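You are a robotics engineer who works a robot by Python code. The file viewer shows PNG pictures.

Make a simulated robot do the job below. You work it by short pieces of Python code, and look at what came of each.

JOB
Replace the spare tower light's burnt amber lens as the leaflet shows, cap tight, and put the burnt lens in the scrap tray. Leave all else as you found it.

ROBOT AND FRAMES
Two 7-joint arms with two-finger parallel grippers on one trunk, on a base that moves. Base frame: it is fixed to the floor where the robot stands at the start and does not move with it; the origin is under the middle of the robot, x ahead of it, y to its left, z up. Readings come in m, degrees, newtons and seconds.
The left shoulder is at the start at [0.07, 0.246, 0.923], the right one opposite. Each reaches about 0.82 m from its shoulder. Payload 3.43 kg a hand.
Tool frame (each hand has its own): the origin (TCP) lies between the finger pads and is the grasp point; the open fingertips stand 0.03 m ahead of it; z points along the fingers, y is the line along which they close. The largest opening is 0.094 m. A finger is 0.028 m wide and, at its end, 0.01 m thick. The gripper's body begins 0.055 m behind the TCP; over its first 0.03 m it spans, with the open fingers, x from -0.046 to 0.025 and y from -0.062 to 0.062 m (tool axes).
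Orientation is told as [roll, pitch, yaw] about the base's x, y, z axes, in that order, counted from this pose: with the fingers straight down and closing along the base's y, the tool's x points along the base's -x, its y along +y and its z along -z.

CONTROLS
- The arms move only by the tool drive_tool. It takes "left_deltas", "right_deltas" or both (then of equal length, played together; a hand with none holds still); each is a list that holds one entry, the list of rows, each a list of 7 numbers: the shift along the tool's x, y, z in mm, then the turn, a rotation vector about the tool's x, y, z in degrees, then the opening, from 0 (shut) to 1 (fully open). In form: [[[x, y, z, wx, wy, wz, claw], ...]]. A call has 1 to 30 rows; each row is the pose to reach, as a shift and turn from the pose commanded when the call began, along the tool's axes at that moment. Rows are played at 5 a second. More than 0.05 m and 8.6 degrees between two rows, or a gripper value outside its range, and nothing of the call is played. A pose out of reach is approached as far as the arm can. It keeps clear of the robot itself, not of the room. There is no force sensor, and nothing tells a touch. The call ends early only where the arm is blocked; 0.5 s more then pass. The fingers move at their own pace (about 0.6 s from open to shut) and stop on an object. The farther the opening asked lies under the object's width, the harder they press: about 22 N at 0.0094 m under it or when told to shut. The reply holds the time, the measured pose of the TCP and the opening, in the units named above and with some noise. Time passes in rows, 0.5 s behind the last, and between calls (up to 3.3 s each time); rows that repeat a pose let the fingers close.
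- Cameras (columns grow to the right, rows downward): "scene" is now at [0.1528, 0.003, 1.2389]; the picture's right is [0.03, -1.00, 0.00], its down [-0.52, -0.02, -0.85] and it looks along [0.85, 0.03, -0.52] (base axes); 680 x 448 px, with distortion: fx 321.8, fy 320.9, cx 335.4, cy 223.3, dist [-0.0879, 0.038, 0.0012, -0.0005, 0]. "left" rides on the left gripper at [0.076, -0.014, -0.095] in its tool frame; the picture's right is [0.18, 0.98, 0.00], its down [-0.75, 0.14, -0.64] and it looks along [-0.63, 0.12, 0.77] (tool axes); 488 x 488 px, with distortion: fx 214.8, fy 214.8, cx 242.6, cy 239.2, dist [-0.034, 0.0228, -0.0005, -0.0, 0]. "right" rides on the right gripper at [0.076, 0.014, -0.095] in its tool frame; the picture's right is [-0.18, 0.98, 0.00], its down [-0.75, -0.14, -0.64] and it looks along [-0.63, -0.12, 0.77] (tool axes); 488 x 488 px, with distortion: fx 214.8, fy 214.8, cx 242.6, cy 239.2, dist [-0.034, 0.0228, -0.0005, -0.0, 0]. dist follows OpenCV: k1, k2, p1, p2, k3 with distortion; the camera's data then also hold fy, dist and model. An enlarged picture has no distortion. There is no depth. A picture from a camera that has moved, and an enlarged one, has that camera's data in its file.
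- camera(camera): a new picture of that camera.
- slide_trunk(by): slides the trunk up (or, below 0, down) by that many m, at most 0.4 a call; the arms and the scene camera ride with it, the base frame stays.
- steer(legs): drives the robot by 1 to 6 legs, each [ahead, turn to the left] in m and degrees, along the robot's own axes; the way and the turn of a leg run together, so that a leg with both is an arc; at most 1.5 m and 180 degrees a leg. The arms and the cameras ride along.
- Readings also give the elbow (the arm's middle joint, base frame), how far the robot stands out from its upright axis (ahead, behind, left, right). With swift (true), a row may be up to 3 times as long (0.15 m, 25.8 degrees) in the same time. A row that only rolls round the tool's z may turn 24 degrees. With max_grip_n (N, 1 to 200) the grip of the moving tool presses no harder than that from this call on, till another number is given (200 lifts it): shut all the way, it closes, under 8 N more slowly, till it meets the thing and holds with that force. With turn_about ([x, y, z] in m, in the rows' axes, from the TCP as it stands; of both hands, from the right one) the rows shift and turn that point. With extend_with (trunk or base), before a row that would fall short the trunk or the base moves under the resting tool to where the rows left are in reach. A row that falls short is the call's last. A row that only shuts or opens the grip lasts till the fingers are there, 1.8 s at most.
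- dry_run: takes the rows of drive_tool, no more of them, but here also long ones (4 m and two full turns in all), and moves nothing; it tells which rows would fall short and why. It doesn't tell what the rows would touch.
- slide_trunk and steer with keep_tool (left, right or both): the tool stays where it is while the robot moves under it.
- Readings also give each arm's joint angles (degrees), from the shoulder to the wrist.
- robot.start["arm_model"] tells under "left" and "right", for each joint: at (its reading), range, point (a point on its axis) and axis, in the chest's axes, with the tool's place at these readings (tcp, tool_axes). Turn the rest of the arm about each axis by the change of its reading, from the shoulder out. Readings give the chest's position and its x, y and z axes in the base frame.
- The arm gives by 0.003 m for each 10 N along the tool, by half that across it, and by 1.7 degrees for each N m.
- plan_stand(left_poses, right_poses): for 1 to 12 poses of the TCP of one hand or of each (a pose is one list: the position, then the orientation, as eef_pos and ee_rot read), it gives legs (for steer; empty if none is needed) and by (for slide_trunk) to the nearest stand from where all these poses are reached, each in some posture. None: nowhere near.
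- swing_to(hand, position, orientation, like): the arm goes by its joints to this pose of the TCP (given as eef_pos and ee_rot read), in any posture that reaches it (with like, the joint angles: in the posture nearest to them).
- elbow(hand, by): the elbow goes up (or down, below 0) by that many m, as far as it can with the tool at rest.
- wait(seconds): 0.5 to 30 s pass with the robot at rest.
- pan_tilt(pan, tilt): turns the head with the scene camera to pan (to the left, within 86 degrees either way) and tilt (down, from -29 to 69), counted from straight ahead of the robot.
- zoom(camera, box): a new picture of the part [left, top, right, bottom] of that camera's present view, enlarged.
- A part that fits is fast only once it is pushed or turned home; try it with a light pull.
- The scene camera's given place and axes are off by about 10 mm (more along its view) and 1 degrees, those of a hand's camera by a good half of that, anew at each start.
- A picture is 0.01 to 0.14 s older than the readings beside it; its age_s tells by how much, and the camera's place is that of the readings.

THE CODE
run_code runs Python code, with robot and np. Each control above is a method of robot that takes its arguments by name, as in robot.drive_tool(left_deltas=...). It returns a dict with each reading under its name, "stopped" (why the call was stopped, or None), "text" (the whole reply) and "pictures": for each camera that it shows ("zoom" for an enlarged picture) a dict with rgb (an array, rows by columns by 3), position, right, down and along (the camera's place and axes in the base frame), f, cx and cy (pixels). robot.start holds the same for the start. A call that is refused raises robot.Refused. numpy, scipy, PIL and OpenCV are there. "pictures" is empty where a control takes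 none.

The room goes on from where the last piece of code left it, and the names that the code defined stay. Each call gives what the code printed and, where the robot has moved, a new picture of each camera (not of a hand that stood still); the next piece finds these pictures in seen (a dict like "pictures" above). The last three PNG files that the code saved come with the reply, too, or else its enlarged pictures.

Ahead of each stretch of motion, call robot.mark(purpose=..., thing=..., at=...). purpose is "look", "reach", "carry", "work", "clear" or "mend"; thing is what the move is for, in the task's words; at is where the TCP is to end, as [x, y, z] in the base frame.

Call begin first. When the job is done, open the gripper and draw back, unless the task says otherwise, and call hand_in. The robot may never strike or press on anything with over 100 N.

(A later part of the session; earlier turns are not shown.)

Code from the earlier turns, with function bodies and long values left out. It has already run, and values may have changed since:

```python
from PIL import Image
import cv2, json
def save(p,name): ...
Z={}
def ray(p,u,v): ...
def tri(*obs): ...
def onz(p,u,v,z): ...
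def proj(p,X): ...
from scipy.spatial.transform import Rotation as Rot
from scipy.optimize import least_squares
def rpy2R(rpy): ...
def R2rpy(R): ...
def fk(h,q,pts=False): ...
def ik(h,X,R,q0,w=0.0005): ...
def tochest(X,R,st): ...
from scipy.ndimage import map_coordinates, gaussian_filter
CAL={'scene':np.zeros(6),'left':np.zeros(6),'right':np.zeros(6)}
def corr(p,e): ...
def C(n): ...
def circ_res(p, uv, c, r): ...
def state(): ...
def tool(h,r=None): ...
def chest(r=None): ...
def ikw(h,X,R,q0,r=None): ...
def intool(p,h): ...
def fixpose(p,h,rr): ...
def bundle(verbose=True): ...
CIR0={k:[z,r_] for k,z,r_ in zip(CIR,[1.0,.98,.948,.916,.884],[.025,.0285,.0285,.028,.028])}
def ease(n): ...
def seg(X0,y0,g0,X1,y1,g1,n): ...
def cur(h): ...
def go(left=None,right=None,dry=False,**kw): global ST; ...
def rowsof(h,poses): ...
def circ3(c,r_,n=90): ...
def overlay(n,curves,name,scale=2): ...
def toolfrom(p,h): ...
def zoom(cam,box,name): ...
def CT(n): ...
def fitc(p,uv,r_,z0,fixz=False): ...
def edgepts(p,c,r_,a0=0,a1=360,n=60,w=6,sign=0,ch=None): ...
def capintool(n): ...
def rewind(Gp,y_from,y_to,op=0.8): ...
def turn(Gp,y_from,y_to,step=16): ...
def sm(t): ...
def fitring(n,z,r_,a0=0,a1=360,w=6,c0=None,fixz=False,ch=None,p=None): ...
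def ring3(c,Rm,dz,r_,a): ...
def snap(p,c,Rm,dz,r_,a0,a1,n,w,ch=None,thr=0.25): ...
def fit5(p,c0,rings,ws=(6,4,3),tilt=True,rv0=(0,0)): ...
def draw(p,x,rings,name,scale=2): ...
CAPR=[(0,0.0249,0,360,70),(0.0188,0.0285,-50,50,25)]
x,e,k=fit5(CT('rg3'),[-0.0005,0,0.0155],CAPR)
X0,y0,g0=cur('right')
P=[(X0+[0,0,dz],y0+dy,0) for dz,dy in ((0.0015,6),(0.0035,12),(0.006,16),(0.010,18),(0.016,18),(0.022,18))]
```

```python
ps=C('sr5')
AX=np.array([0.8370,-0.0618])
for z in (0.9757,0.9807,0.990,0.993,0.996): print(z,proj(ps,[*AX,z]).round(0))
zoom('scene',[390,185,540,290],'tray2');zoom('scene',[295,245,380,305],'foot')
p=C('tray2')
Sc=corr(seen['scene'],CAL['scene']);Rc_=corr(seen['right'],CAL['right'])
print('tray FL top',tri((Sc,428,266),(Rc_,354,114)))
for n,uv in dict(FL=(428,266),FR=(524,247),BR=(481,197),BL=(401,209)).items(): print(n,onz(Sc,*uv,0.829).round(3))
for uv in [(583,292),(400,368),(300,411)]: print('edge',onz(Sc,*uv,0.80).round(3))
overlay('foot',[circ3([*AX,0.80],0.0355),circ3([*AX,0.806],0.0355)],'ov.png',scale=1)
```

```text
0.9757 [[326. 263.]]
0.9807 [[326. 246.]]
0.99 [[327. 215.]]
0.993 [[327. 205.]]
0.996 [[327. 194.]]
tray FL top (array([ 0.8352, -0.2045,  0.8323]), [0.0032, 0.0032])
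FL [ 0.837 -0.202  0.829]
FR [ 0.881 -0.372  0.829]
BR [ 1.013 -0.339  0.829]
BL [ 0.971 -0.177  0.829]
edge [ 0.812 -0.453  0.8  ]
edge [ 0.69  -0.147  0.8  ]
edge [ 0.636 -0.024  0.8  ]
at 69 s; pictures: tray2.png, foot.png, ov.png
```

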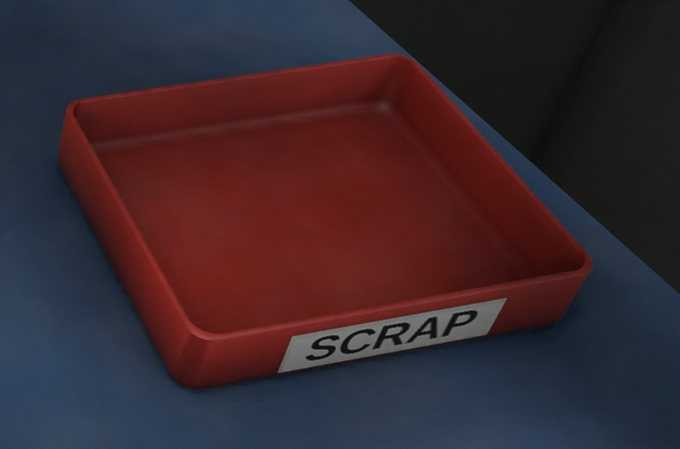

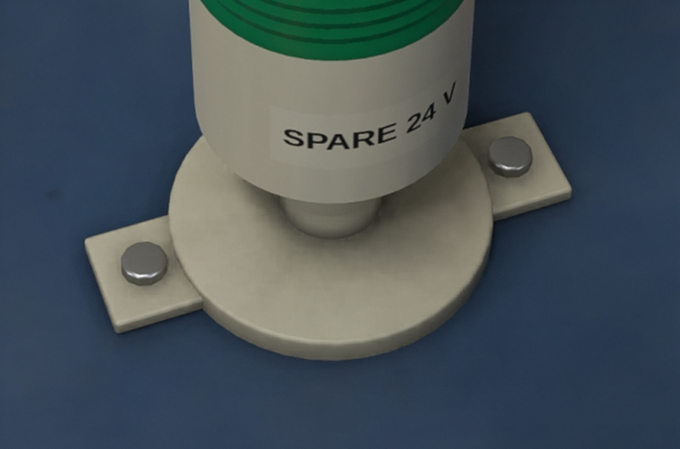

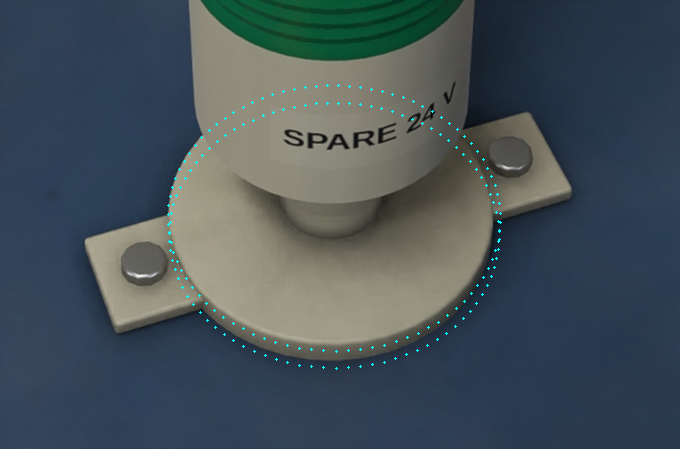

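```python
XL,yl,gl=cur('left');XR,yr,_=cur('right')
CAPSPOT=np.array([0.787,-0.235,0.8335])
PL=[];PR=[];n=16
for k in range(1,n+1):
    b=sm(k/8);c=sm((k-2)/13)
    PR.append((np.r_[XR[:2]+(CAPSPOT[:2]-XR[:2])*b,XR[2]+(CAPSPOT[2]+0.002-XR[2])*c if k<n else CAPSPOT[2]],yr,0))
    d=sm((k-5)/11);e=np.clip((k-4)/12,0,1)
    PL.append((np.r_[XL[:2]+(AX-XL[:2])*d,XL[2]+(1.035-XL[2])*sm((k-8)/8)],yl+(-10-yl)*e,0.9*min(1,max(0,(k-4)/5))))
go(left=PL,right=PR,dry=True)
for a,b in zip(PL,PR): print(a[0].round(3),round(a[1]),b[0].round(3),round(b[1]),np.linalg.norm(a[0][:2]-b[0][:2]).round(3),np.linalg.norm(AX-b[0][:2]).round(3))
```

```text
every row is in reach
[0.77 0.2  1.09] 85 [ 0.835 -0.07   1.046] 178 0.278 0.008
[0.77 0.2  1.09] 85 [ 0.829 -0.089  1.046] 178 0.295 0.029
[0.77 0.2  1.09] 85 [ 0.821 -0.117  1.043] 178 0.321 0.058
[0.77 0.2  1.09] 85 [ 0.812 -0.149  1.033] 178 0.351 0.091
[0.77 0.2  1.09] 77 [ 0.803 -0.18   1.018] 178 0.382 0.123
[0.772 0.194 1.09 ] 69 [ 0.795 -0.208  0.999] 178 0.403 0.152
[0.776 0.177 1.09 ] 61 [ 0.789 -0.228  0.977] 178 0.405 0.173
[0.782 0.152 1.09 ] 53 [ 0.787 -0.235  0.953] 178 0.387 0.18
[0.79  0.121 1.088] 45 [ 0.787 -0.235  0.929] 178 0.356 0.18
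[0.799 0.087 1.081] 38 [ 0.787 -0.235  0.905] 178 0.322 0.18
[0.808 0.051 1.073] 30 [ 0.787 -0.235  0.883] 178 0.287 0.18
[0.817 0.017 1.062] 22 [ 0.787 -0.235  0.864] 178 0.254 0.18
[ 0.825 -0.014  1.052] 14 [ 0.787 -0.235  0.849] 178 0.224 0.18
[ 0.831 -0.039  1.044] 6 [ 0.787 -0.235  0.839] 178 0.201 0.18
[ 0.835 -0.056  1.037] -2 [ 0.787 -0.235  0.836] 178 0.186 0.18
[ 0.837 -0.062  1.035] -10 [ 0.787 -0.235  0.834] 178 0.18 0.18
at 69 s; pictures: scene
```

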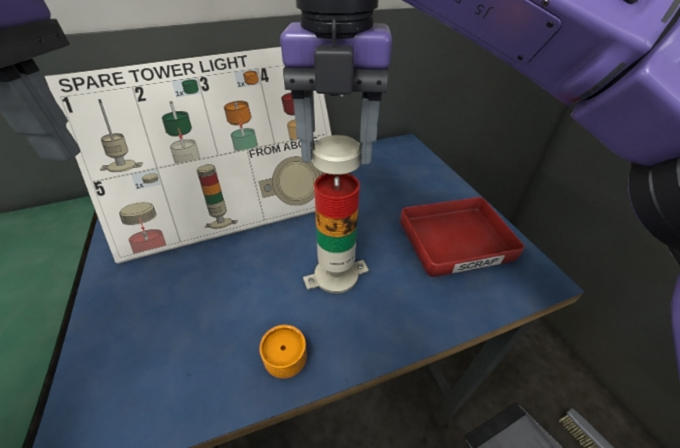

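```python
robot.mark(purpose='carry',thing='cap',at=CAPSPOT.tolist())
r=go(left=PL,right=PR)
zoom('right',[150,120,340,300],'rg5');capintool('rg5')
zoom('scene',[440,290,560,380],'scap')
zoom('left',[180,95,310,245],'lr1');print(toolfrom(Z['lr1'],'left')[0])
```

```text
left t 72.4 pos [ 0.8354 -0.0635  1.0335] err mm [-1.6 -1.7 -1.5] rot [0.1, 0.2, -9.7] cmd yaw -10.0 w 0.0845 q [135.0, 2.7, 76.4, 59.9, 2.0, -131.1, 89.9]
right t 72.4 pos [ 0.7875 -0.2365  0.8355] err mm [ 0.5 -1.5  2. ] rot [0.1, 0.0, 178.2] cmd yaw 178.0 w 0.0548 q [104.6, 59.0, 92.2, 122.2, -33.6, -122.0, -66.5]
cap top in tool [-0.0007 -0.0002  0.015 ] 0.97 58 world [ 0.9436 -0.2703  1.0418]
[ 0.83558429 -0.06308891  1.0342882 ]
at 72 s; pictures: scene, right, left, rg5.png, scap.png, lr1.png
```

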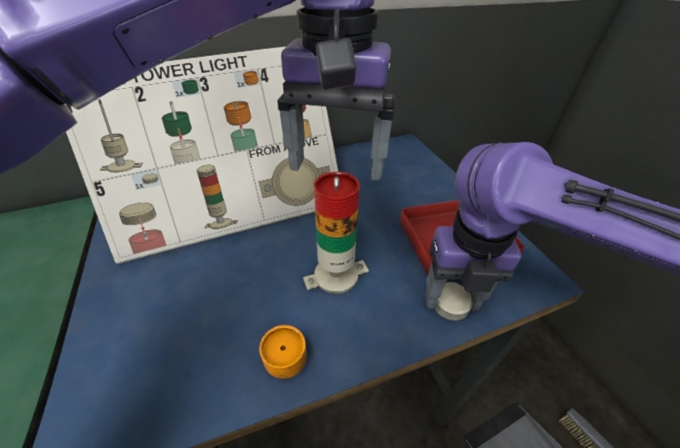

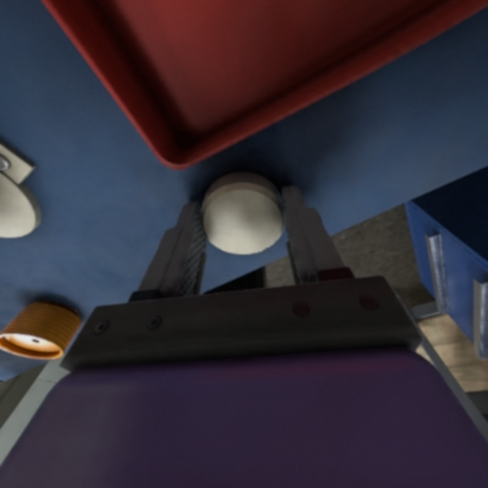

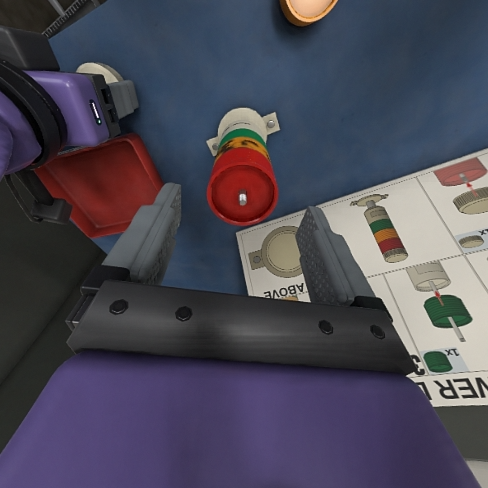

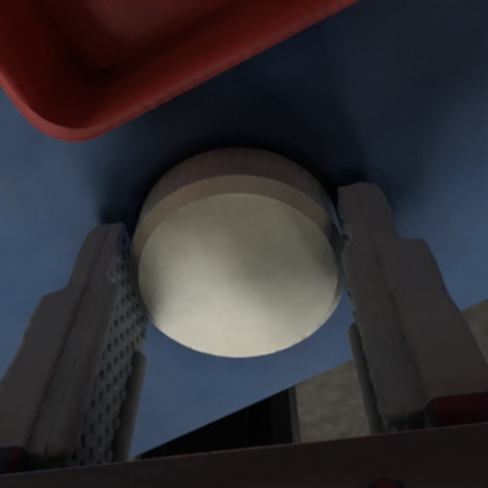

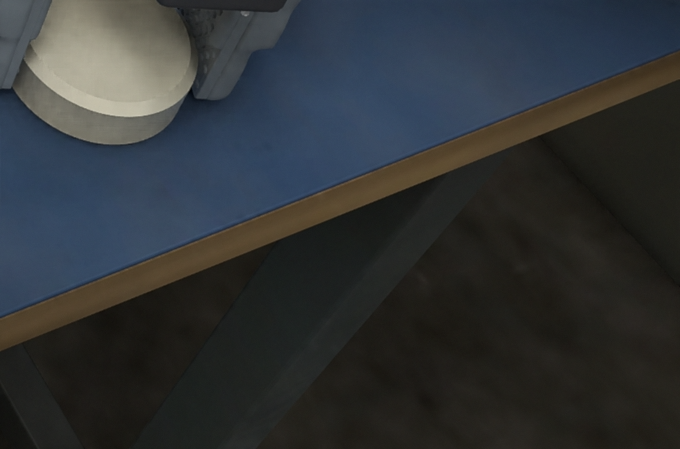

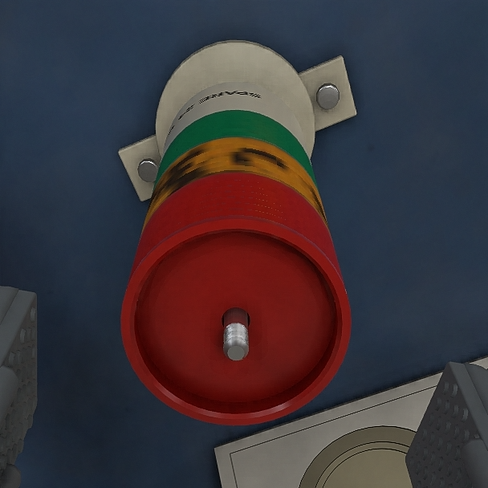

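```python
p=C('lr1');Xp,Rp=toolfrom(Z['lr1'],'left');print('tool',Xp.round(4),R2rpy(Rp).round(2))
uv=[(236,215),(160,243),(121,320),(150,387),(238,425),(320,392),(352,320),(315,245)]
c,e=fitc(p,uv,0.028,0.9807);print(c,e)
RIM=[(0,0.028,-100,100,50)]
x,e,k=fit5(p,c,RIM,ws=(4,3),tilt=False);print(x.round(4),e,k)
for kk in ('redbot','ambbot','grnbot'):
    print(kk,fitring('lr1',CIR0[kk][0],0.028,a0=120,a1=220,c0=x[:2],w=5,fixz=True))
for z in (0.989,0.991,0.993): print('tip',z,onz(p,236,352.5,z).round(4))
for z in (0.974,0.976,0.978): print('hole',z,onz(p,236,321,z).round(4))
draw(p,x,[(0,0.028,0,360,80),(-0.032,0.028,100,240,30),(-0.064,0.028,100,240,30)],'ov.png')
```

```text
tool [ 0.8356 -0.0631  1.0343] [ 0.16  0.26 -9.78]
[ 0.83684733 -0.06304065  0.97896897] 0.8535104102525977
[ 0.8373 -0.0633  0.9789 -0.      0.    ] 0.005685428231375994 [50]
redbot (array([ 0.8365, -0.0632,  0.9487]), np.float64(1.06), 57)
ambbot (array([ 0.8367, -0.0634,  0.9167]), np.float64(0.17), 60)
grnbot (array([ 0.8367, -0.0634,  0.8853]), np.float64(0.19), 60)
tip 0.989 [ 0.8369 -0.0632  0.989 ]
tip 0.991 [ 0.8357 -0.0632  0.991 ]
tip 0.993 [ 0.8345 -0.0632  0.993 ]
hole 0.974 [ 0.8367 -0.0632  0.974 ]
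hole 0.976 [ 0.8356 -0.0632  0.976 ]
hole 0.978 [ 0.8346 -0.0632  0.978 ]
at 72 s; pictures: ov.png
```

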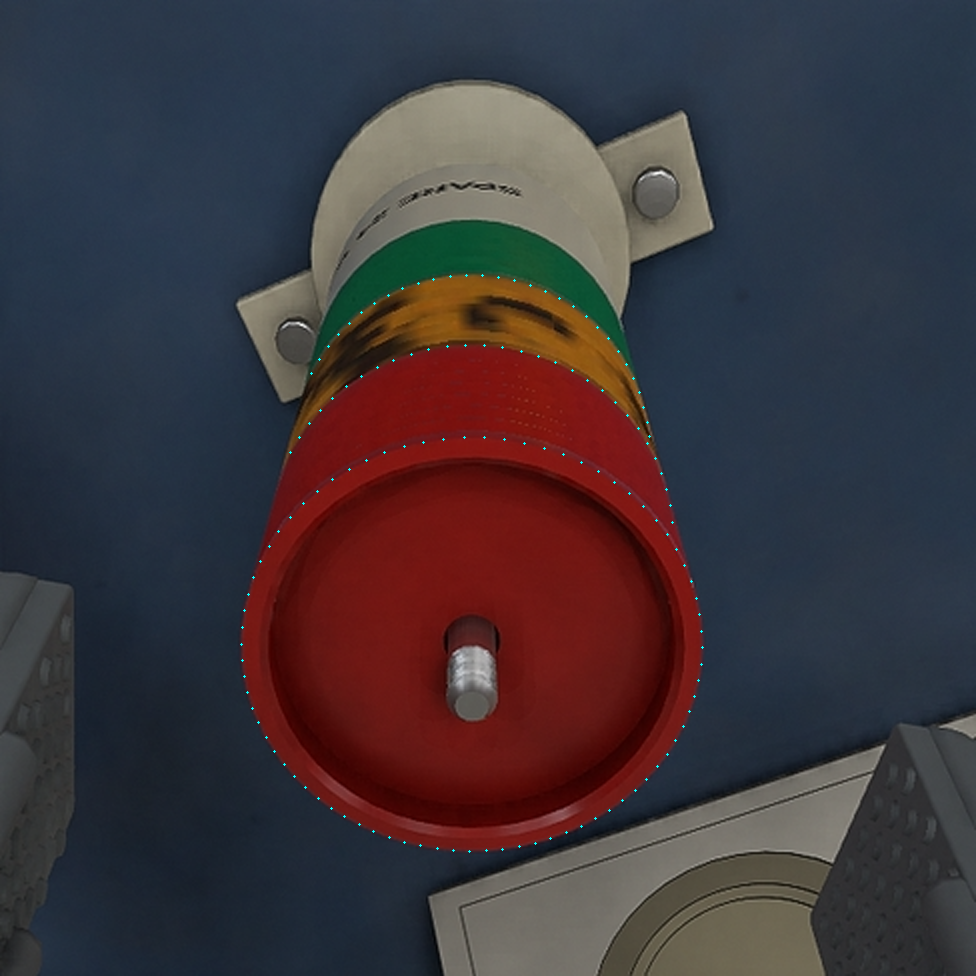

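```python
AX=np.array([0.8369,-0.0628])
GR=np.array([0.8378,-0.0617,0.9845])
XL,yl,gl=cur('left');XR,yr,_=cur('right')
PL=[(XL+(GR-XL)*sm(k/5),yl,gl+(0.76-gl)*k/5) for k in range(1,6)]+[(GR,yl,0.76),(GR,yl,0),(GR,yl,0)]
X1=XR+[0,0,-0.0015]
PR=[(X1,yr,0)]*2+[(X1,yr,0.85)]*3+[(X1+[0,0,dz],yr,0.85) for dz in (0.01,0.03,0.05)]
robot.mark(purpose='reach',thing='red lens',at=GR.tolist())
r=go(left=PL,right=PR)
zoom('left',[150,120,340,310],'lr2');print(toolfrom(Z['lr2'],'left')[0])
def lensintool(n,z0=0.005,c0=(0,0),show=None):
    p=CT(n);x,e,k=fit5(p,[*c0,z0],[(0,0.028,-65,65,30),(0,0.028,115,245,30)],ws=(10,5,3),tilt=False)
    print(n,'rim in tool mm',(x[:3]*1000).round(2),round(e,2),k)
    if show: draw(p,x,[(0,0.028,0,360,80),(0.005,0.00375,0,360,16),(0.032,0.028,-70,70,30)],show)
    return x[:3]
lensintool('lr2',show='ov.png')
```

```text
left t 74.7 pos [ 0.8375 -0.0636  0.9841] err mm [-0.3 -1.9 -0.4] rot [0.0, 0.3, -9.8] cmd yaw -10.0 w 0.0555 q [130.9, 6.3, 77.2, 69.2, -7.6, -121.6, 87.9]
right t 74.7 pos [ 0.787  -0.2352  0.8833] err mm [ 0.  -0.2  1.3] rot [0.1, 0.0, 178.2] cmd yaw 178.0 w 0.0798 q [111.6, 57.0, 92.8, 118.7, -23.3, -128.5, -62.8]
[ 0.83797662 -0.06301619  0.98377842]
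lr2 rim in tool mm [-4.59  0.58  9.77] 0.46 [29, 29]
at 75 s; pictures: scene, right, left, lr2.png, ov.png
```

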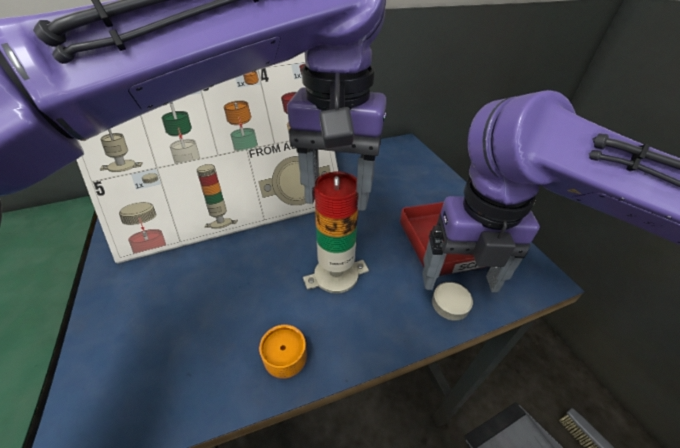

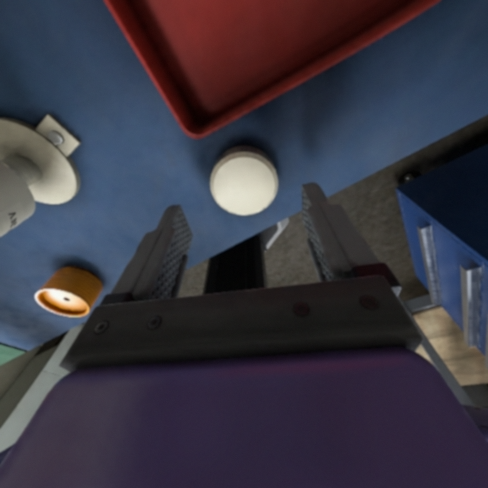

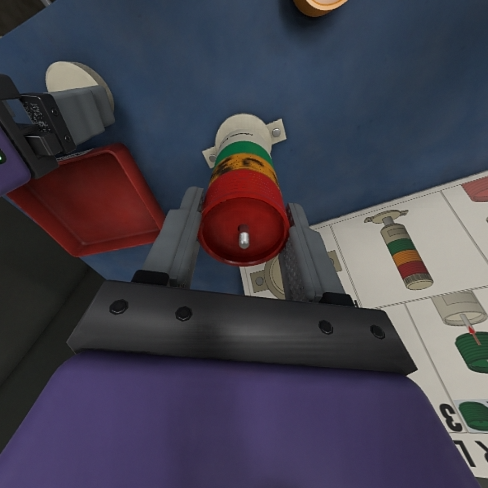

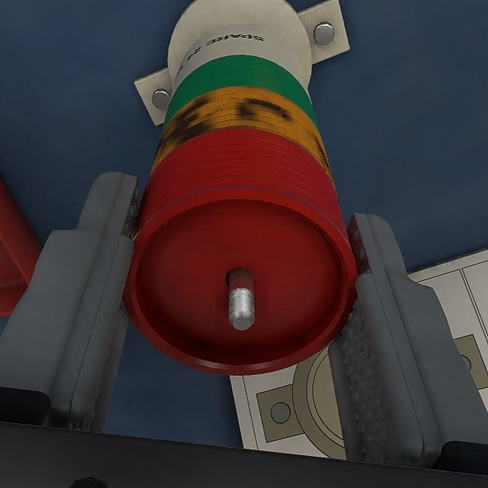

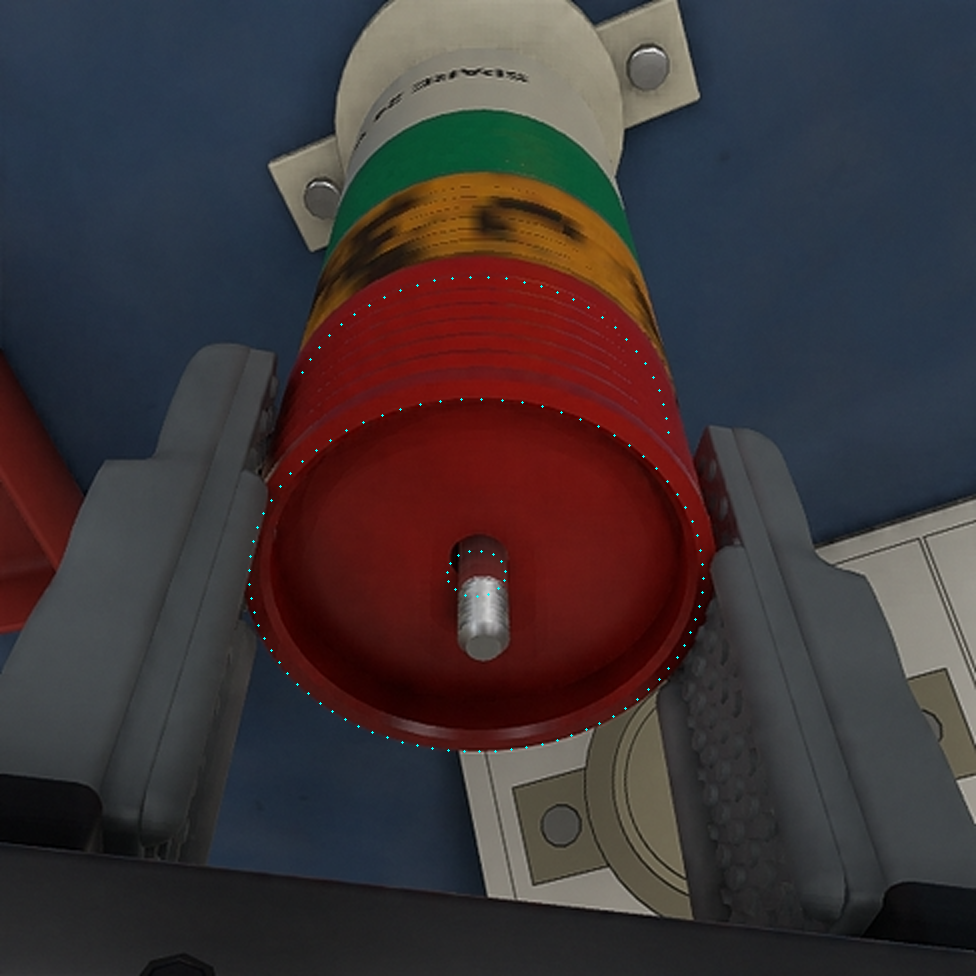

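```python
print(fitc(CT('lr2'),[(240,186),(124,292),(241,375),(357,283),(160,350),(325,343)],0.028,0.005))
GR2=GR+[0,0.0007,0]
XR,yr,gr=cur('right')
PL=[(GR2+[0,0,dz],-10,0) for dz in (0.001,0.004,0.008,0.013,0.019,0.025,0.030)]
WAIT=np.array([0.79,-0.24,1.0])
PR=[(XR+(WAIT-XR)*sm(k/7),yr-8*k,0.88) for k in range(1,8)]
robot.mark(purpose='carry',thing='red lens',at=[0.77,0.20,1.07])
r=go(left=PL,right=PR)
zoom('left',[150,120,340,310],'lr3');print(toolfrom(Z['lr3'],'left')[0])
zoom('scene',[290,140,390,250],'sr6')
```

```text
(array([1.47300509e-04, 3.78678679e-05, 6.36363137e-03]), np.float64(1.4079568822839303))
left t 76.7 pos [ 0.8375 -0.0622  1.0131] err mm [-0.3 -1.2 -1.4] rot [0.1, 0.2, -9.8] cmd yaw -10 w 0.0555 q [133.7, 4.3, 76.3, 63.9, -1.8, -126.6, 88.4]
right t 76.7 pos [ 0.7889 -0.2411  1.0029] err mm [-1.1 -1.1  2.9] rot [-0.1, -0.3, 121.8] cmd yaw 122.0 w 0.0828 q [140.5, 49.1, 75.9, 103.2, -1.9, -135.0, -10.6]
[ 0.83715397 -0.06272083  1.01384179]
at 77 s; pictures: scene, right, left, lr3.png, sr6.png
```

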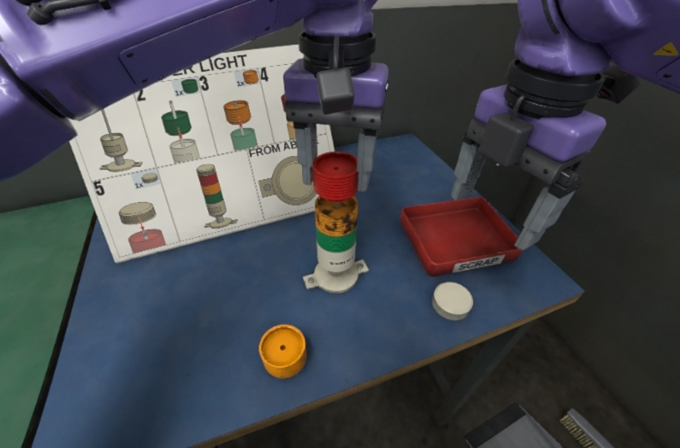

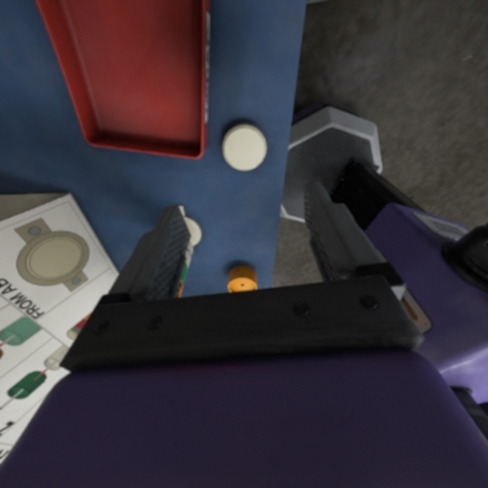

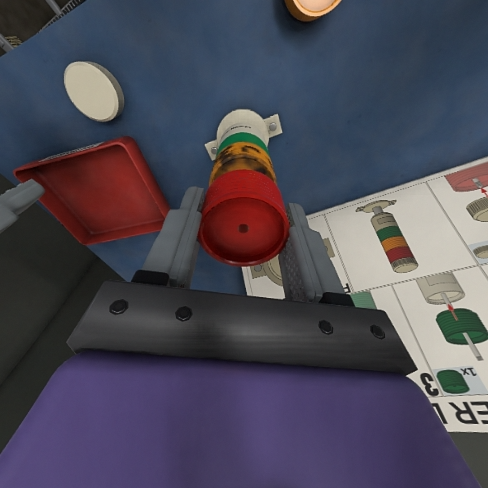

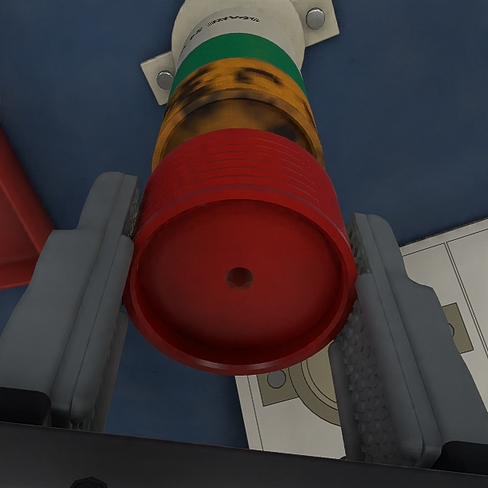

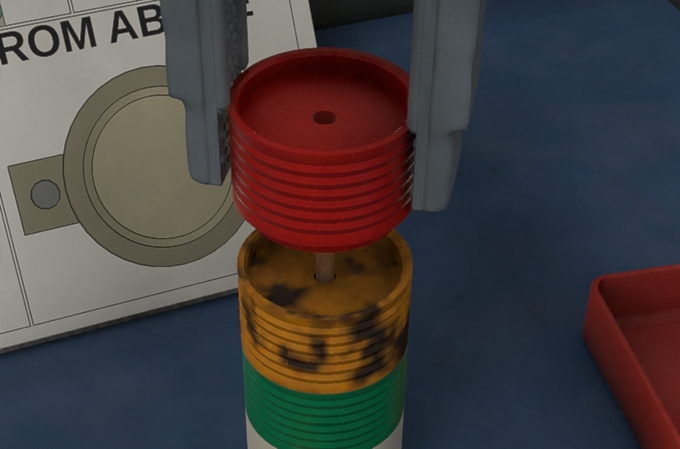

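```python
XL,yl,gl=cur('left');XR,yr,gr=cur('right')
REDREF=dict(cmd=XL.copy(),meas=tool('left')[0].copy())
PARK=np.array([0.78,0.19,1.07])
zs=[1.022,1.031,1.041,1.051,1.060,1.066]
PL=[];PR=[];n=16
TGT=np.array([0.8365,-0.0620,1.0])
for k in range(1,n+1):
    b=sm((k-4)/8)
    PL.append((np.r_[XL[:2]+(PARK[:2]-XL[:2])*b,zs[k-1] if k<=6 else PARK[2]],yl,0))
    c=sm((k-7)/8)
    PR.append((np.r_[XR[:2]+(TGT[:2]-XR[:2])*c,1.0+0.035*sm(k/8)-0.035*sm((k-12)/4)],yr+(88-yr)*sm(k/12),gr))
go(left=PL,right=PR,dry=True)
for a,b in zip(PL,PR): print(a[0].round(3),round(a[1]),b[0].round(3),round(b[1]),np.linalg.norm(a[0][:2]-b[0][:2]).round(3))
r=go(left=PL,right=PR)
zoom('right',[180,110,310,260],'ra1');print(toolfrom(Z['ra1'],'right')[0])
zoom('scene',[290,150,390,260],'sa1')
```

```text
every row is in reach
[ 0.838 -0.061  1.022] -10 [ 0.79  -0.24   1.002] 121 0.185
[ 0.838 -0.061  1.031] -10 [ 0.79  -0.24   1.005] 119 0.185
[ 0.838 -0.061  1.041] -10 [ 0.79  -0.24   1.011] 117 0.185
[ 0.838 -0.061  1.051] -10 [ 0.79  -0.24   1.018] 113 0.185
[ 0.835 -0.05   1.06 ] -10 [ 0.79  -0.24   1.024] 109 0.195
[ 0.829 -0.022  1.066] -10 [ 0.79 -0.24  1.03] 105 0.222
[0.82  0.018 1.07 ] -10 [ 0.79  -0.24   1.033] 101 0.26
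[0.809 0.064 1.07 ] -10 [ 0.792 -0.232  1.035] 97 0.297
[0.798 0.111 1.07 ] -10 [ 0.797 -0.212  1.035] 93 0.323
[0.789 0.151 1.07 ] -10 [ 0.805 -0.184  1.035] 91 0.335
[0.782 0.179 1.07 ] -10 [ 0.813 -0.151  1.035] 89 0.332
[0.78 0.19 1.07] -10 [ 0.822 -0.118  1.035] 88 0.311
[0.78 0.19 1.07] -10 [ 0.829 -0.09   1.03 ] 88 0.284
[0.78 0.19 1.07] -10 [ 0.835 -0.07   1.017] 88 0.265
[0.78 0.19 1.07] -10 [ 0.836 -0.062  1.005] 88 0.258
[0.78 0.19 1.07] -10 [ 0.836 -0.062  1.   ] 88 0.258
left t 80.4 pos [0.779  0.1886 1.0684] err mm [-1.  -1.4 -1.6] rot [0.1, 0.2, -9.8] cmd yaw -10 w 0.0555 q [148.4, 42.2, 67.8, 85.7, 10.5, -147.4, 87.9]
right t 80.4 pos [ 0.8376 -0.0616  1.0012] err mm [1.1 0.4 1.2] rot [0.0, 0.2, 88.0] cmd yaw 88.0 w 0.0828 q [138.2, 13.2, 69.7, 74.8, -2.9, -119.9, 13.9]
[ 0.83544765 -0.06156444  1.00161877]
at 80 s; pictures: scene, right, left, ra1.png, sa1.png
```

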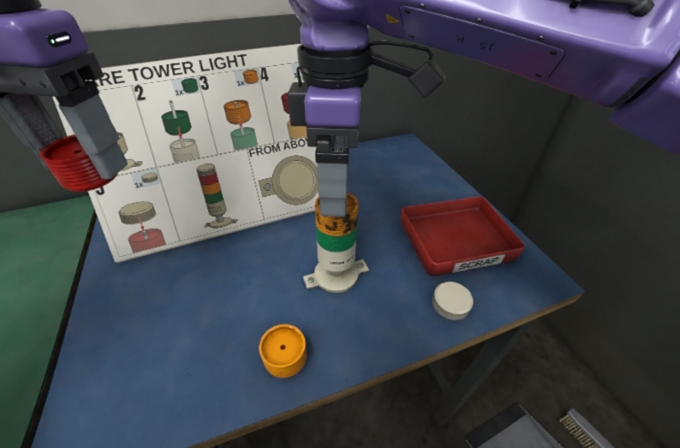

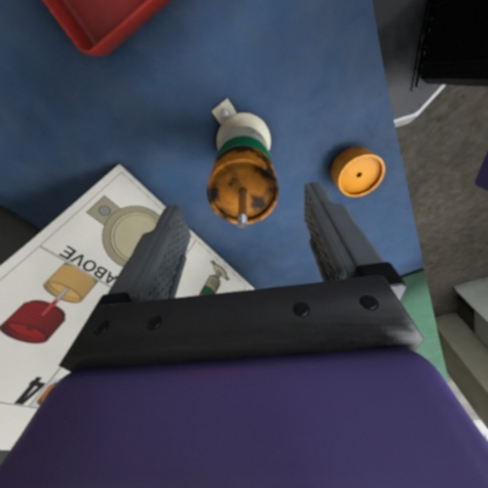

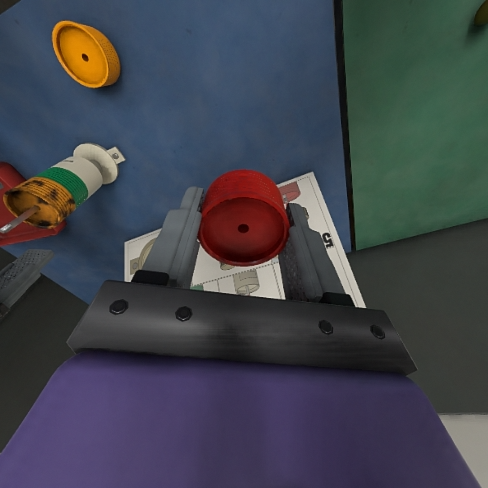

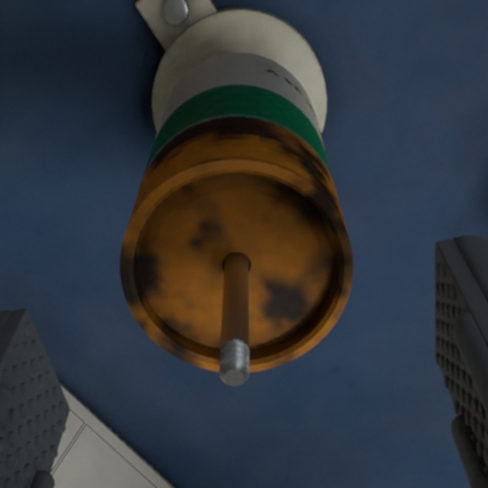

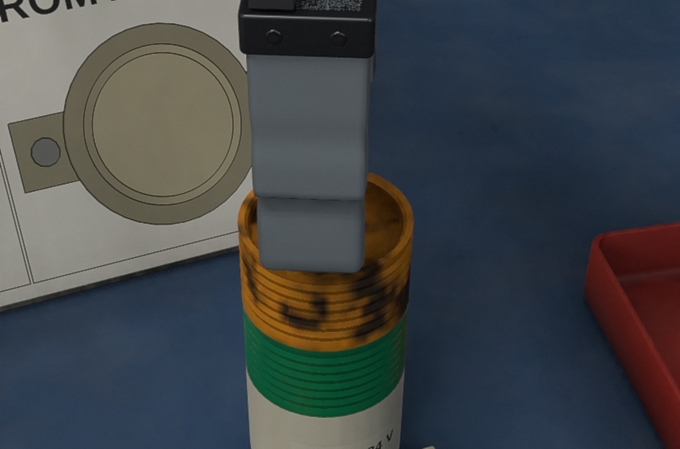

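```python
p=C('ra1');Xp,Rp=toolfrom(Z['ra1'],'right');print('tool',Xp.round(4),R2rpy(Rp).round(2))
uv=[(236,159),(160,187),(120,265),(150,339),(270,368),(322,338),(353,265),(318,190)]
c,e=fitc(p,uv,0.028,0.948);print(c,e, 'rel',((c-Xp)*1000).round(1))
x,e,k=fit5(p,c,[(0,0.028,-20,70,25),(0,0.028,110,200,25),(0,0.028,240,300,15)],ws=(3,2),tilt=False);print(x.round(4),e,k,'rel',((x[:3]-Xp)*1000).round(1))
for kk in ('ambbot','grnbot'):
    c2=fitring('ra1',CIR0[kk][0],0.028,a0=220,a1=320,c0=x[:2],w=5,fixz=True);print(kk,c2,((c2[0]-Xp)*1000).round(1))
for z in (0.989,0.991,0.993): print('tip',z,((onz(p,234,377,z)-Xp)*1000).round(1))
for z in (0.941,0.943,0.945): print('hole',z,((onz(p,237,265,z)-Xp)*1000).round(1))
zoom('left',[40,10,130,100],'lnew');zoom('right',[320,135,400,215],'rnew')
```

```text
tool [ 0.8354 -0.0616  1.0016] [-3.000e-02  1.400e-01  8.803e+01]
[ 0.83558217 -0.06162878  0.94637413] 0.6592562270770105 rel [  0.1  -0.1 -55.2]
[ 0.8356 -0.0618  0.9466  0.      0.    ] 0.2619196137072421 [24, 24, 15] rel [  0.2  -0.3 -55.1]
ambbot (array([ 0.8353, -0.0622,  0.9167]), np.float64(0.47), 59) [ -0.1  -0.6 -84.9]
grnbot (array([ 0.8353, -0.062 ,  0.8853]), np.float64(0.33), 60) [-1.000e-01 -4.000e-01 -1.163e+02]
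tip 0.989 [  0.2  -1.2 -12.6]
tip 0.991 [ -0.2  -2.6 -10.6]
tip 0.993 [-0.5 -4.  -8.6]
hole 0.941 [ -0.1  -0.6 -60.6]
hole 0.943 [ -0.3  -1.6 -58.6]
hole 0.945 [ -0.6  -2.6 -56.6]
at 80 s; pictures: lnew.png, rnew.png
```

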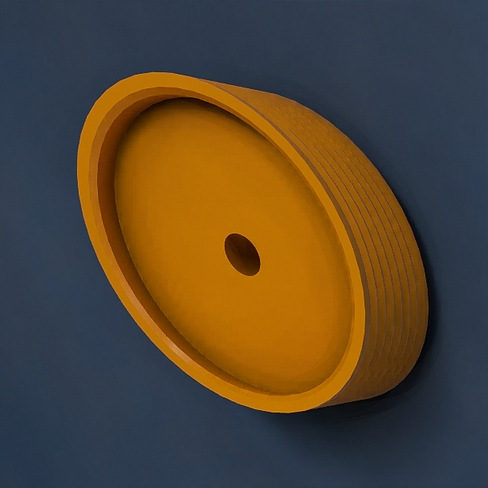

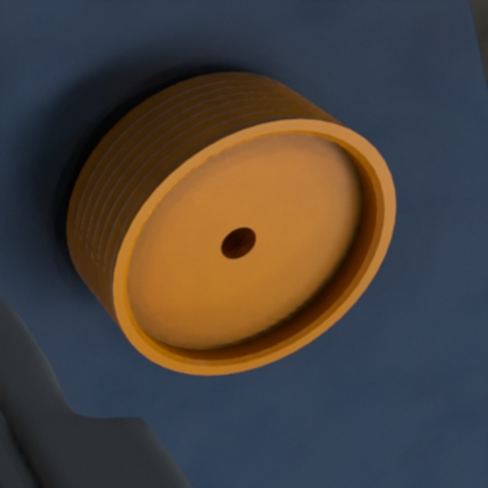

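```python
print('new lens hole',tri((C('lnew'),242,254),(C('rnew'),238,243)))
XR,yr,gr=cur('right')
GA=np.array([0.8367,-0.0613,0.9505])
robot.mark(purpose='reach',thing='burnt amber lens',at=GA.tolist())
PR=[(XR+(GA-XR)*sm(k/5),yr,gr+(0.76-gr)*k/5) for k in range(1,6)]+[(GA,yr,0.76),(GA,yr,0)]
r=go(right=PR)
zoom('right',[150,110,340,300],'ra2');print(toolfrom(Z['ra2'],'right')[0])
zoom('scene',[290,150,390,260],'sa2')
```

```text
new lens hole (array([0.6962, 0.0017, 0.8299]), [0.001, 0.001])
right t 82.9 pos [ 0.8374 -0.0628  0.951 ] err mm [ 0.7 -1.5  0.5] rot [0.0, 0.3, 88.0] cmd yaw 88.0 w 0.0558 q [134.2, 16.2, 69.7, 82.8, -11.6, -111.3, 12.5]
[ 0.83689721 -0.06181847  0.95052719]
at 83 s; pictures: scene, right, ra2.png, sa2.png
```

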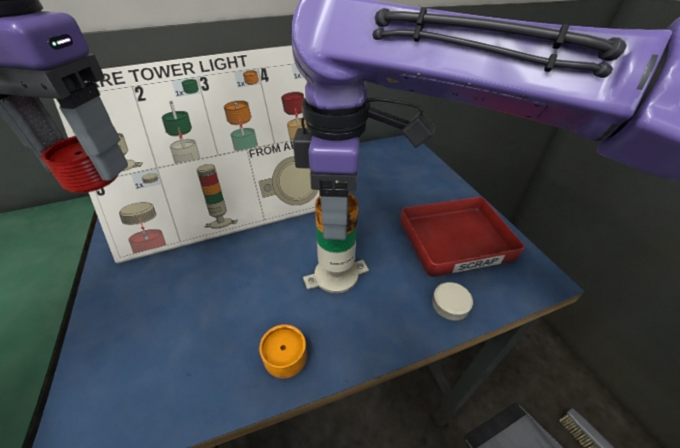

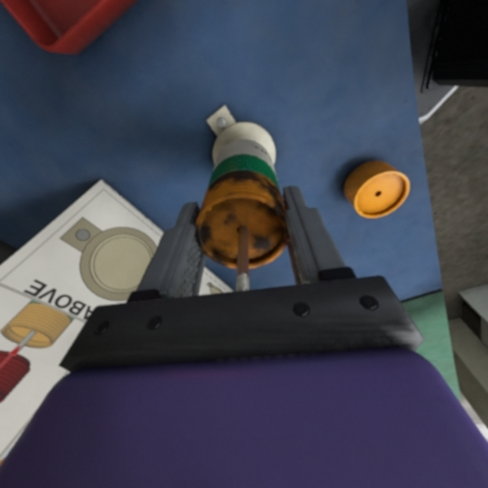

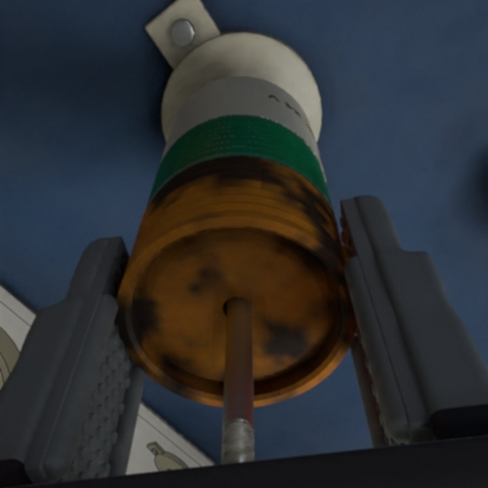

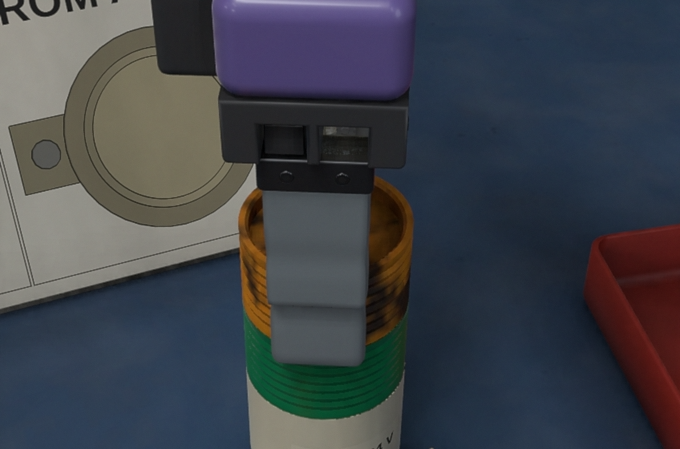

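```python
GA2=GA+[-0.0006,0,0]
PR=[(GA2+[0,0,dz],88,0) for dz in (0.001,0.004,0.009,0.016,0.025,0.035,0.045,0.055,0.064,0.070,0.073)]
robot.mark(purpose='carry',thing='burnt amber lens',at=[0.915,-0.27,0.845])
r=go(right=PR)
zoom('right',[150,100,340,290],'ra3');print(toolfrom(Z['ra3'],'right')[0])
zoom('scene',[290,135,390,255],'sa3')
zoom('left',[0,130,135,265],'la3')
AMBREF=dict(cmd=cur('right')[0],meas=tool('right')[0].copy())
```

```text
right t 85.6 pos [ 0.8386 -0.0606  1.0252] err mm [2.5 0.7 1.7] rot [0.1, 0.3, 88.0] cmd yaw 88 w 0.0557 q [139.6, 11.4, 69.6, 70.4, 1.4, -124.7, 15.0]
[ 0.83687168 -0.06192179  1.02482418]
at 86 s; pictures: scene, right, ra3.png, sa3.png, la3.png
```

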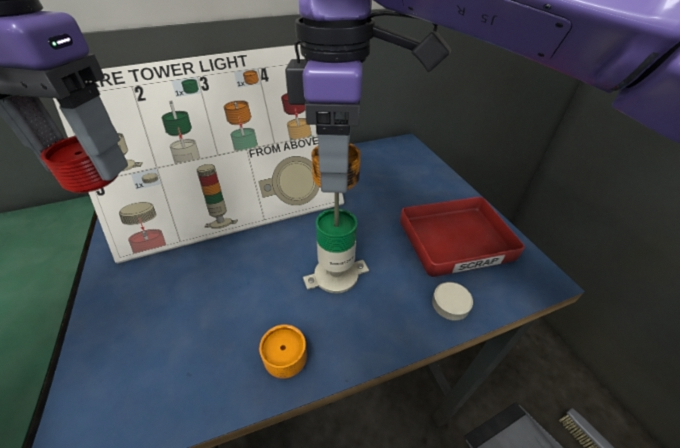

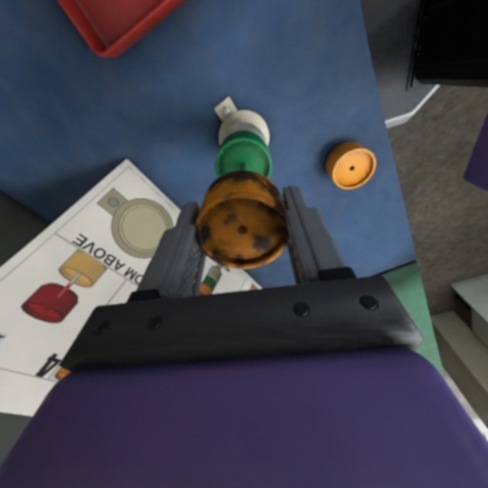

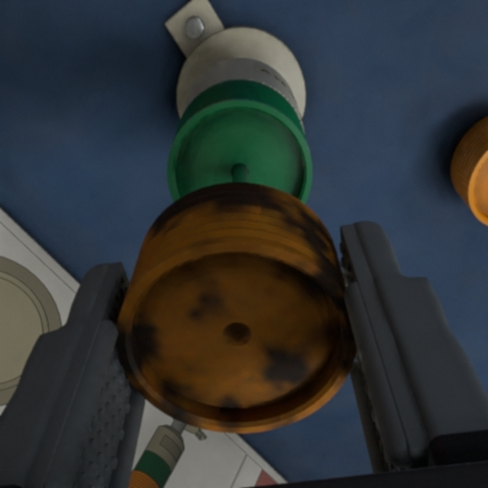

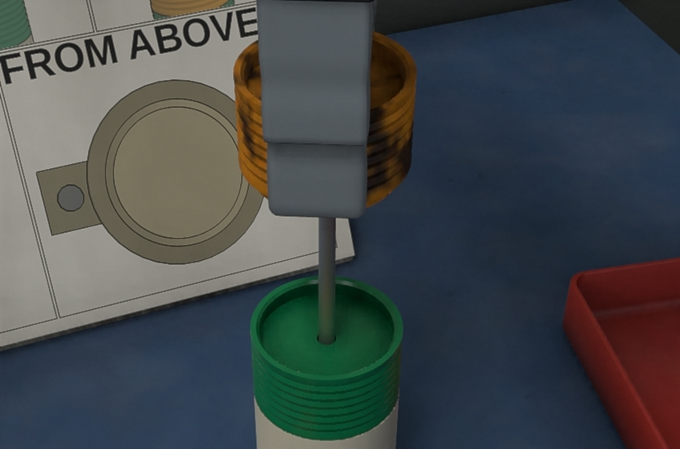

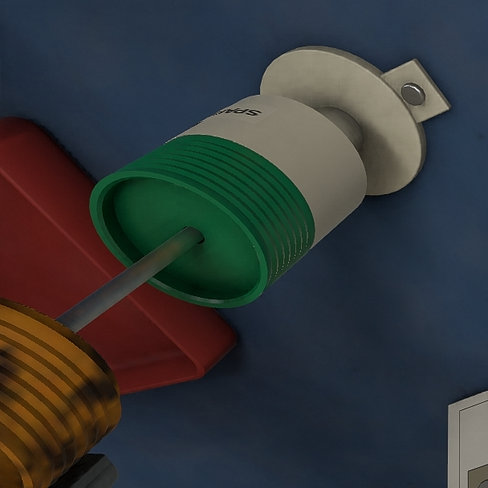

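```python
XR,yr,gr=cur('right')
TR=np.array([0.924,-0.270,0.8435])
zs=[1.032,1.042,1.049,1.051]
PR=[];n=17
for k in range(1,n+1):
    b=sm((k-2)/9)
    z=zs[k-1] if k<=4 else 1.051+(TR[2]+0.002-1.051)*sm((k-4)/12)
    PR.append((np.r_[XR[:2]+(TR[:2]-XR[:2])*b,z if k<n else TR[2]],88+8*b,0))
go(right=PR,dry=True)
print([ (a[0].round(3).tolist()) for a in PR])
r=go(right=PR)
zoom('right',[100,80,400,330],'ra4')
zoom('scene',[390,170,540,290],'sa4')
```

```text
every row is in reach
[[0.836, -0.061, 1.032], [0.836, -0.061, 1.042], [0.839, -0.068, 1.049], [0.847, -0.088, 1.051], [0.859, -0.115, 1.047], [0.873, -0.148, 1.036], [0.887, -0.183, 1.019], [0.901, -0.216, 0.998], [0.913, -0.244, 0.974], [0.921, -0.263, 0.948], [0.924, -0.27, 0.923], [0.924, -0.27, 0.899], [0.924, -0.27, 0.878], [0.924, -0.27, 0.861], [0.924, -0.27, 0.85], [0.924, -0.27, 0.846], [0.924, -0.27, 0.844]]
right t 89.6 pos [ 0.9244 -0.2717  0.845 ] err mm [ 0.4 -1.7  1.5] rot [0.1, 0.0, 95.8] cmd yaw 96.0 w 0.0557 q [118.5, 46.5, 70.0, 90.2, -34.5, -111.5, -13.8]
at 90 s; pictures: scene, right, ra4.png, sa4.png
```

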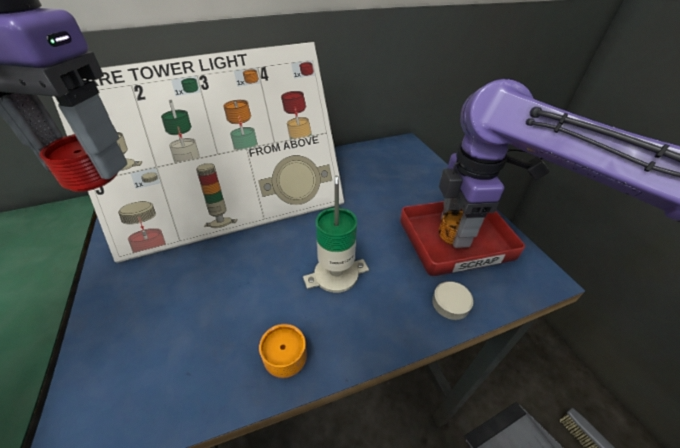

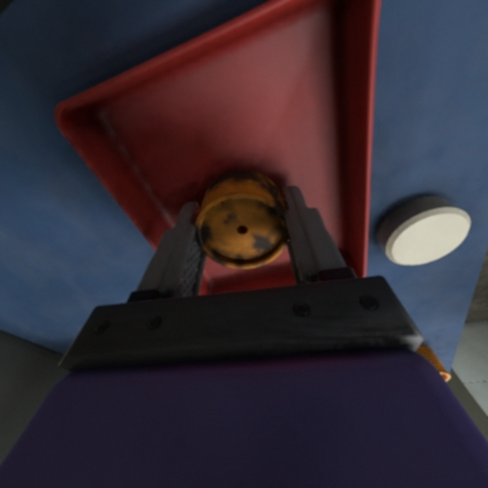

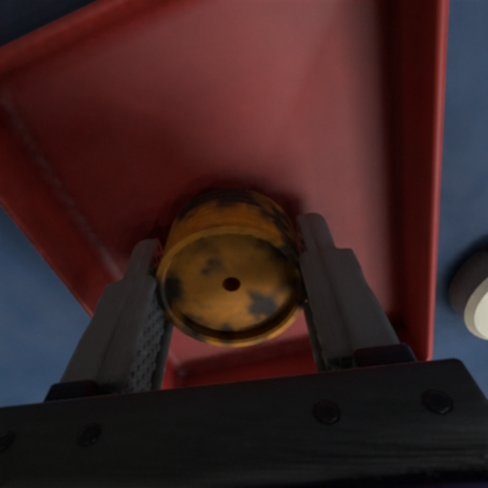

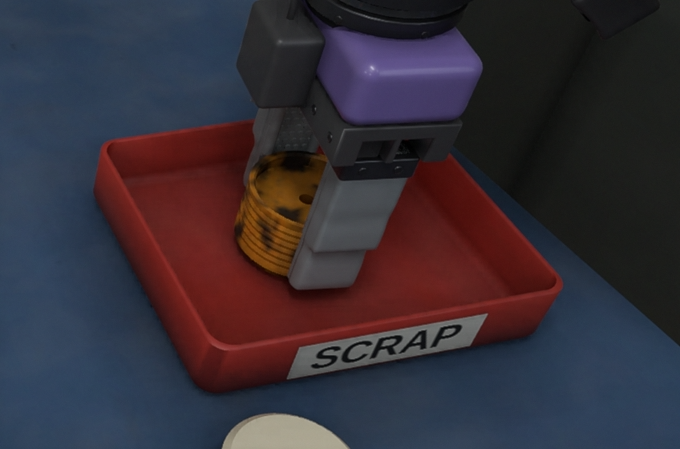

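```python
XR,yr,gr=cur('right')
X1=XR+[0,0,-0.0015]
robot.mark(purpose='clear',thing='burnt amber lens',at=[0.92,-0.27,0.90])
r=go(right=[(X1,yr,0),(X1,yr,0.75),(X1+[0,0,0.01],yr,0.75),(X1+[0,0,0.035],yr,0.75)]) if False else None
NEW=np.array([0.6970,0.0022])
A=X1[:2];B=np.array([0.69,-0.25])
PR=[(X1,yr,0),(X1,yr,0.75),(X1+[0,0,0.008],yr,0.75),(X1+[0,0,0.03],yr,0.75)]
n=14
for k in range(1,n+1):
    t=sm(k/n);xy=(1-t)**2*A+2*t*(1-t)*B+t*t*NEW
    z=0.905-0.02*sm((k-10)/4) if k>1 else 0.895
    PR.append((np.r_[xy,z],yr+(88-yr)*t,0.75+0.13*t))
print([(np.linalg.norm(a[0][:2]-AX).round(3)) for a in PR]);print(max(np.linalg.norm(a[0]-b[0]) for a,b in zip(PR,PR[1:])))
go(right=PR,dry=True)
```

```text
[np.float64(0.225), np.float64(0.225), np.float64(0.225), np.float64(0.225), np.float64(0.222), np.float64(0.213), np.float64(0.202), np.float64(0.19), np.float64(0.178), np.float64(0.167), np.float64(0.156), np.float64(0.146), np.float64(0.138), np.float64(0.136), np.float64(0.138), np.float64(0.145), np.float64(0.151), np.float64(0.154)]
0.038462347117781466
every row is in reach
at 90 s; pictures: scene
```

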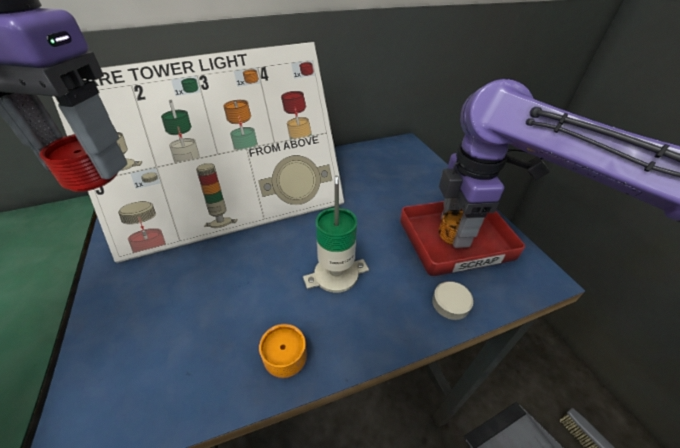

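```python
robot.mark(purpose='clear',thing='burnt amber lens',at=X1.tolist())
r=go(right=PR[:2])
robot.mark(purpose='reach',thing='new amber lens',at=[0.697,0.002,0.839])
r=go(right=PR[2:])
zoom('right',[180,120,310,250],'rn1');print(toolfrom(Z['rn1'],'right')[0])
```

```text
right t 90.4 pos [ 0.9237 -0.2701  0.844 ] err mm [-0.3 -0.1  2. ] rot [0.1, 0.0, 95.8] cmd yaw 96.0 w 0.0706 q [118.4, 46.5, 69.9, 90.2, -34.6, -111.3, -13.9]
right t 94.1 pos [ 7.003e-01 -5.000e-04  8.854e-01] err mm [ 3.3 -2.7  0.4] rot [0.1, 0.1, 88.1] cmd yaw 88.0 w 0.0819 q [134.1, 12.2, 77.5, 104.8, -19.5, -95.0, 29.3]
[6.98276028e-01 4.49608613e-05 8.86396343e-01]
at 94 s; pictures: scene, right, rn1.png
```

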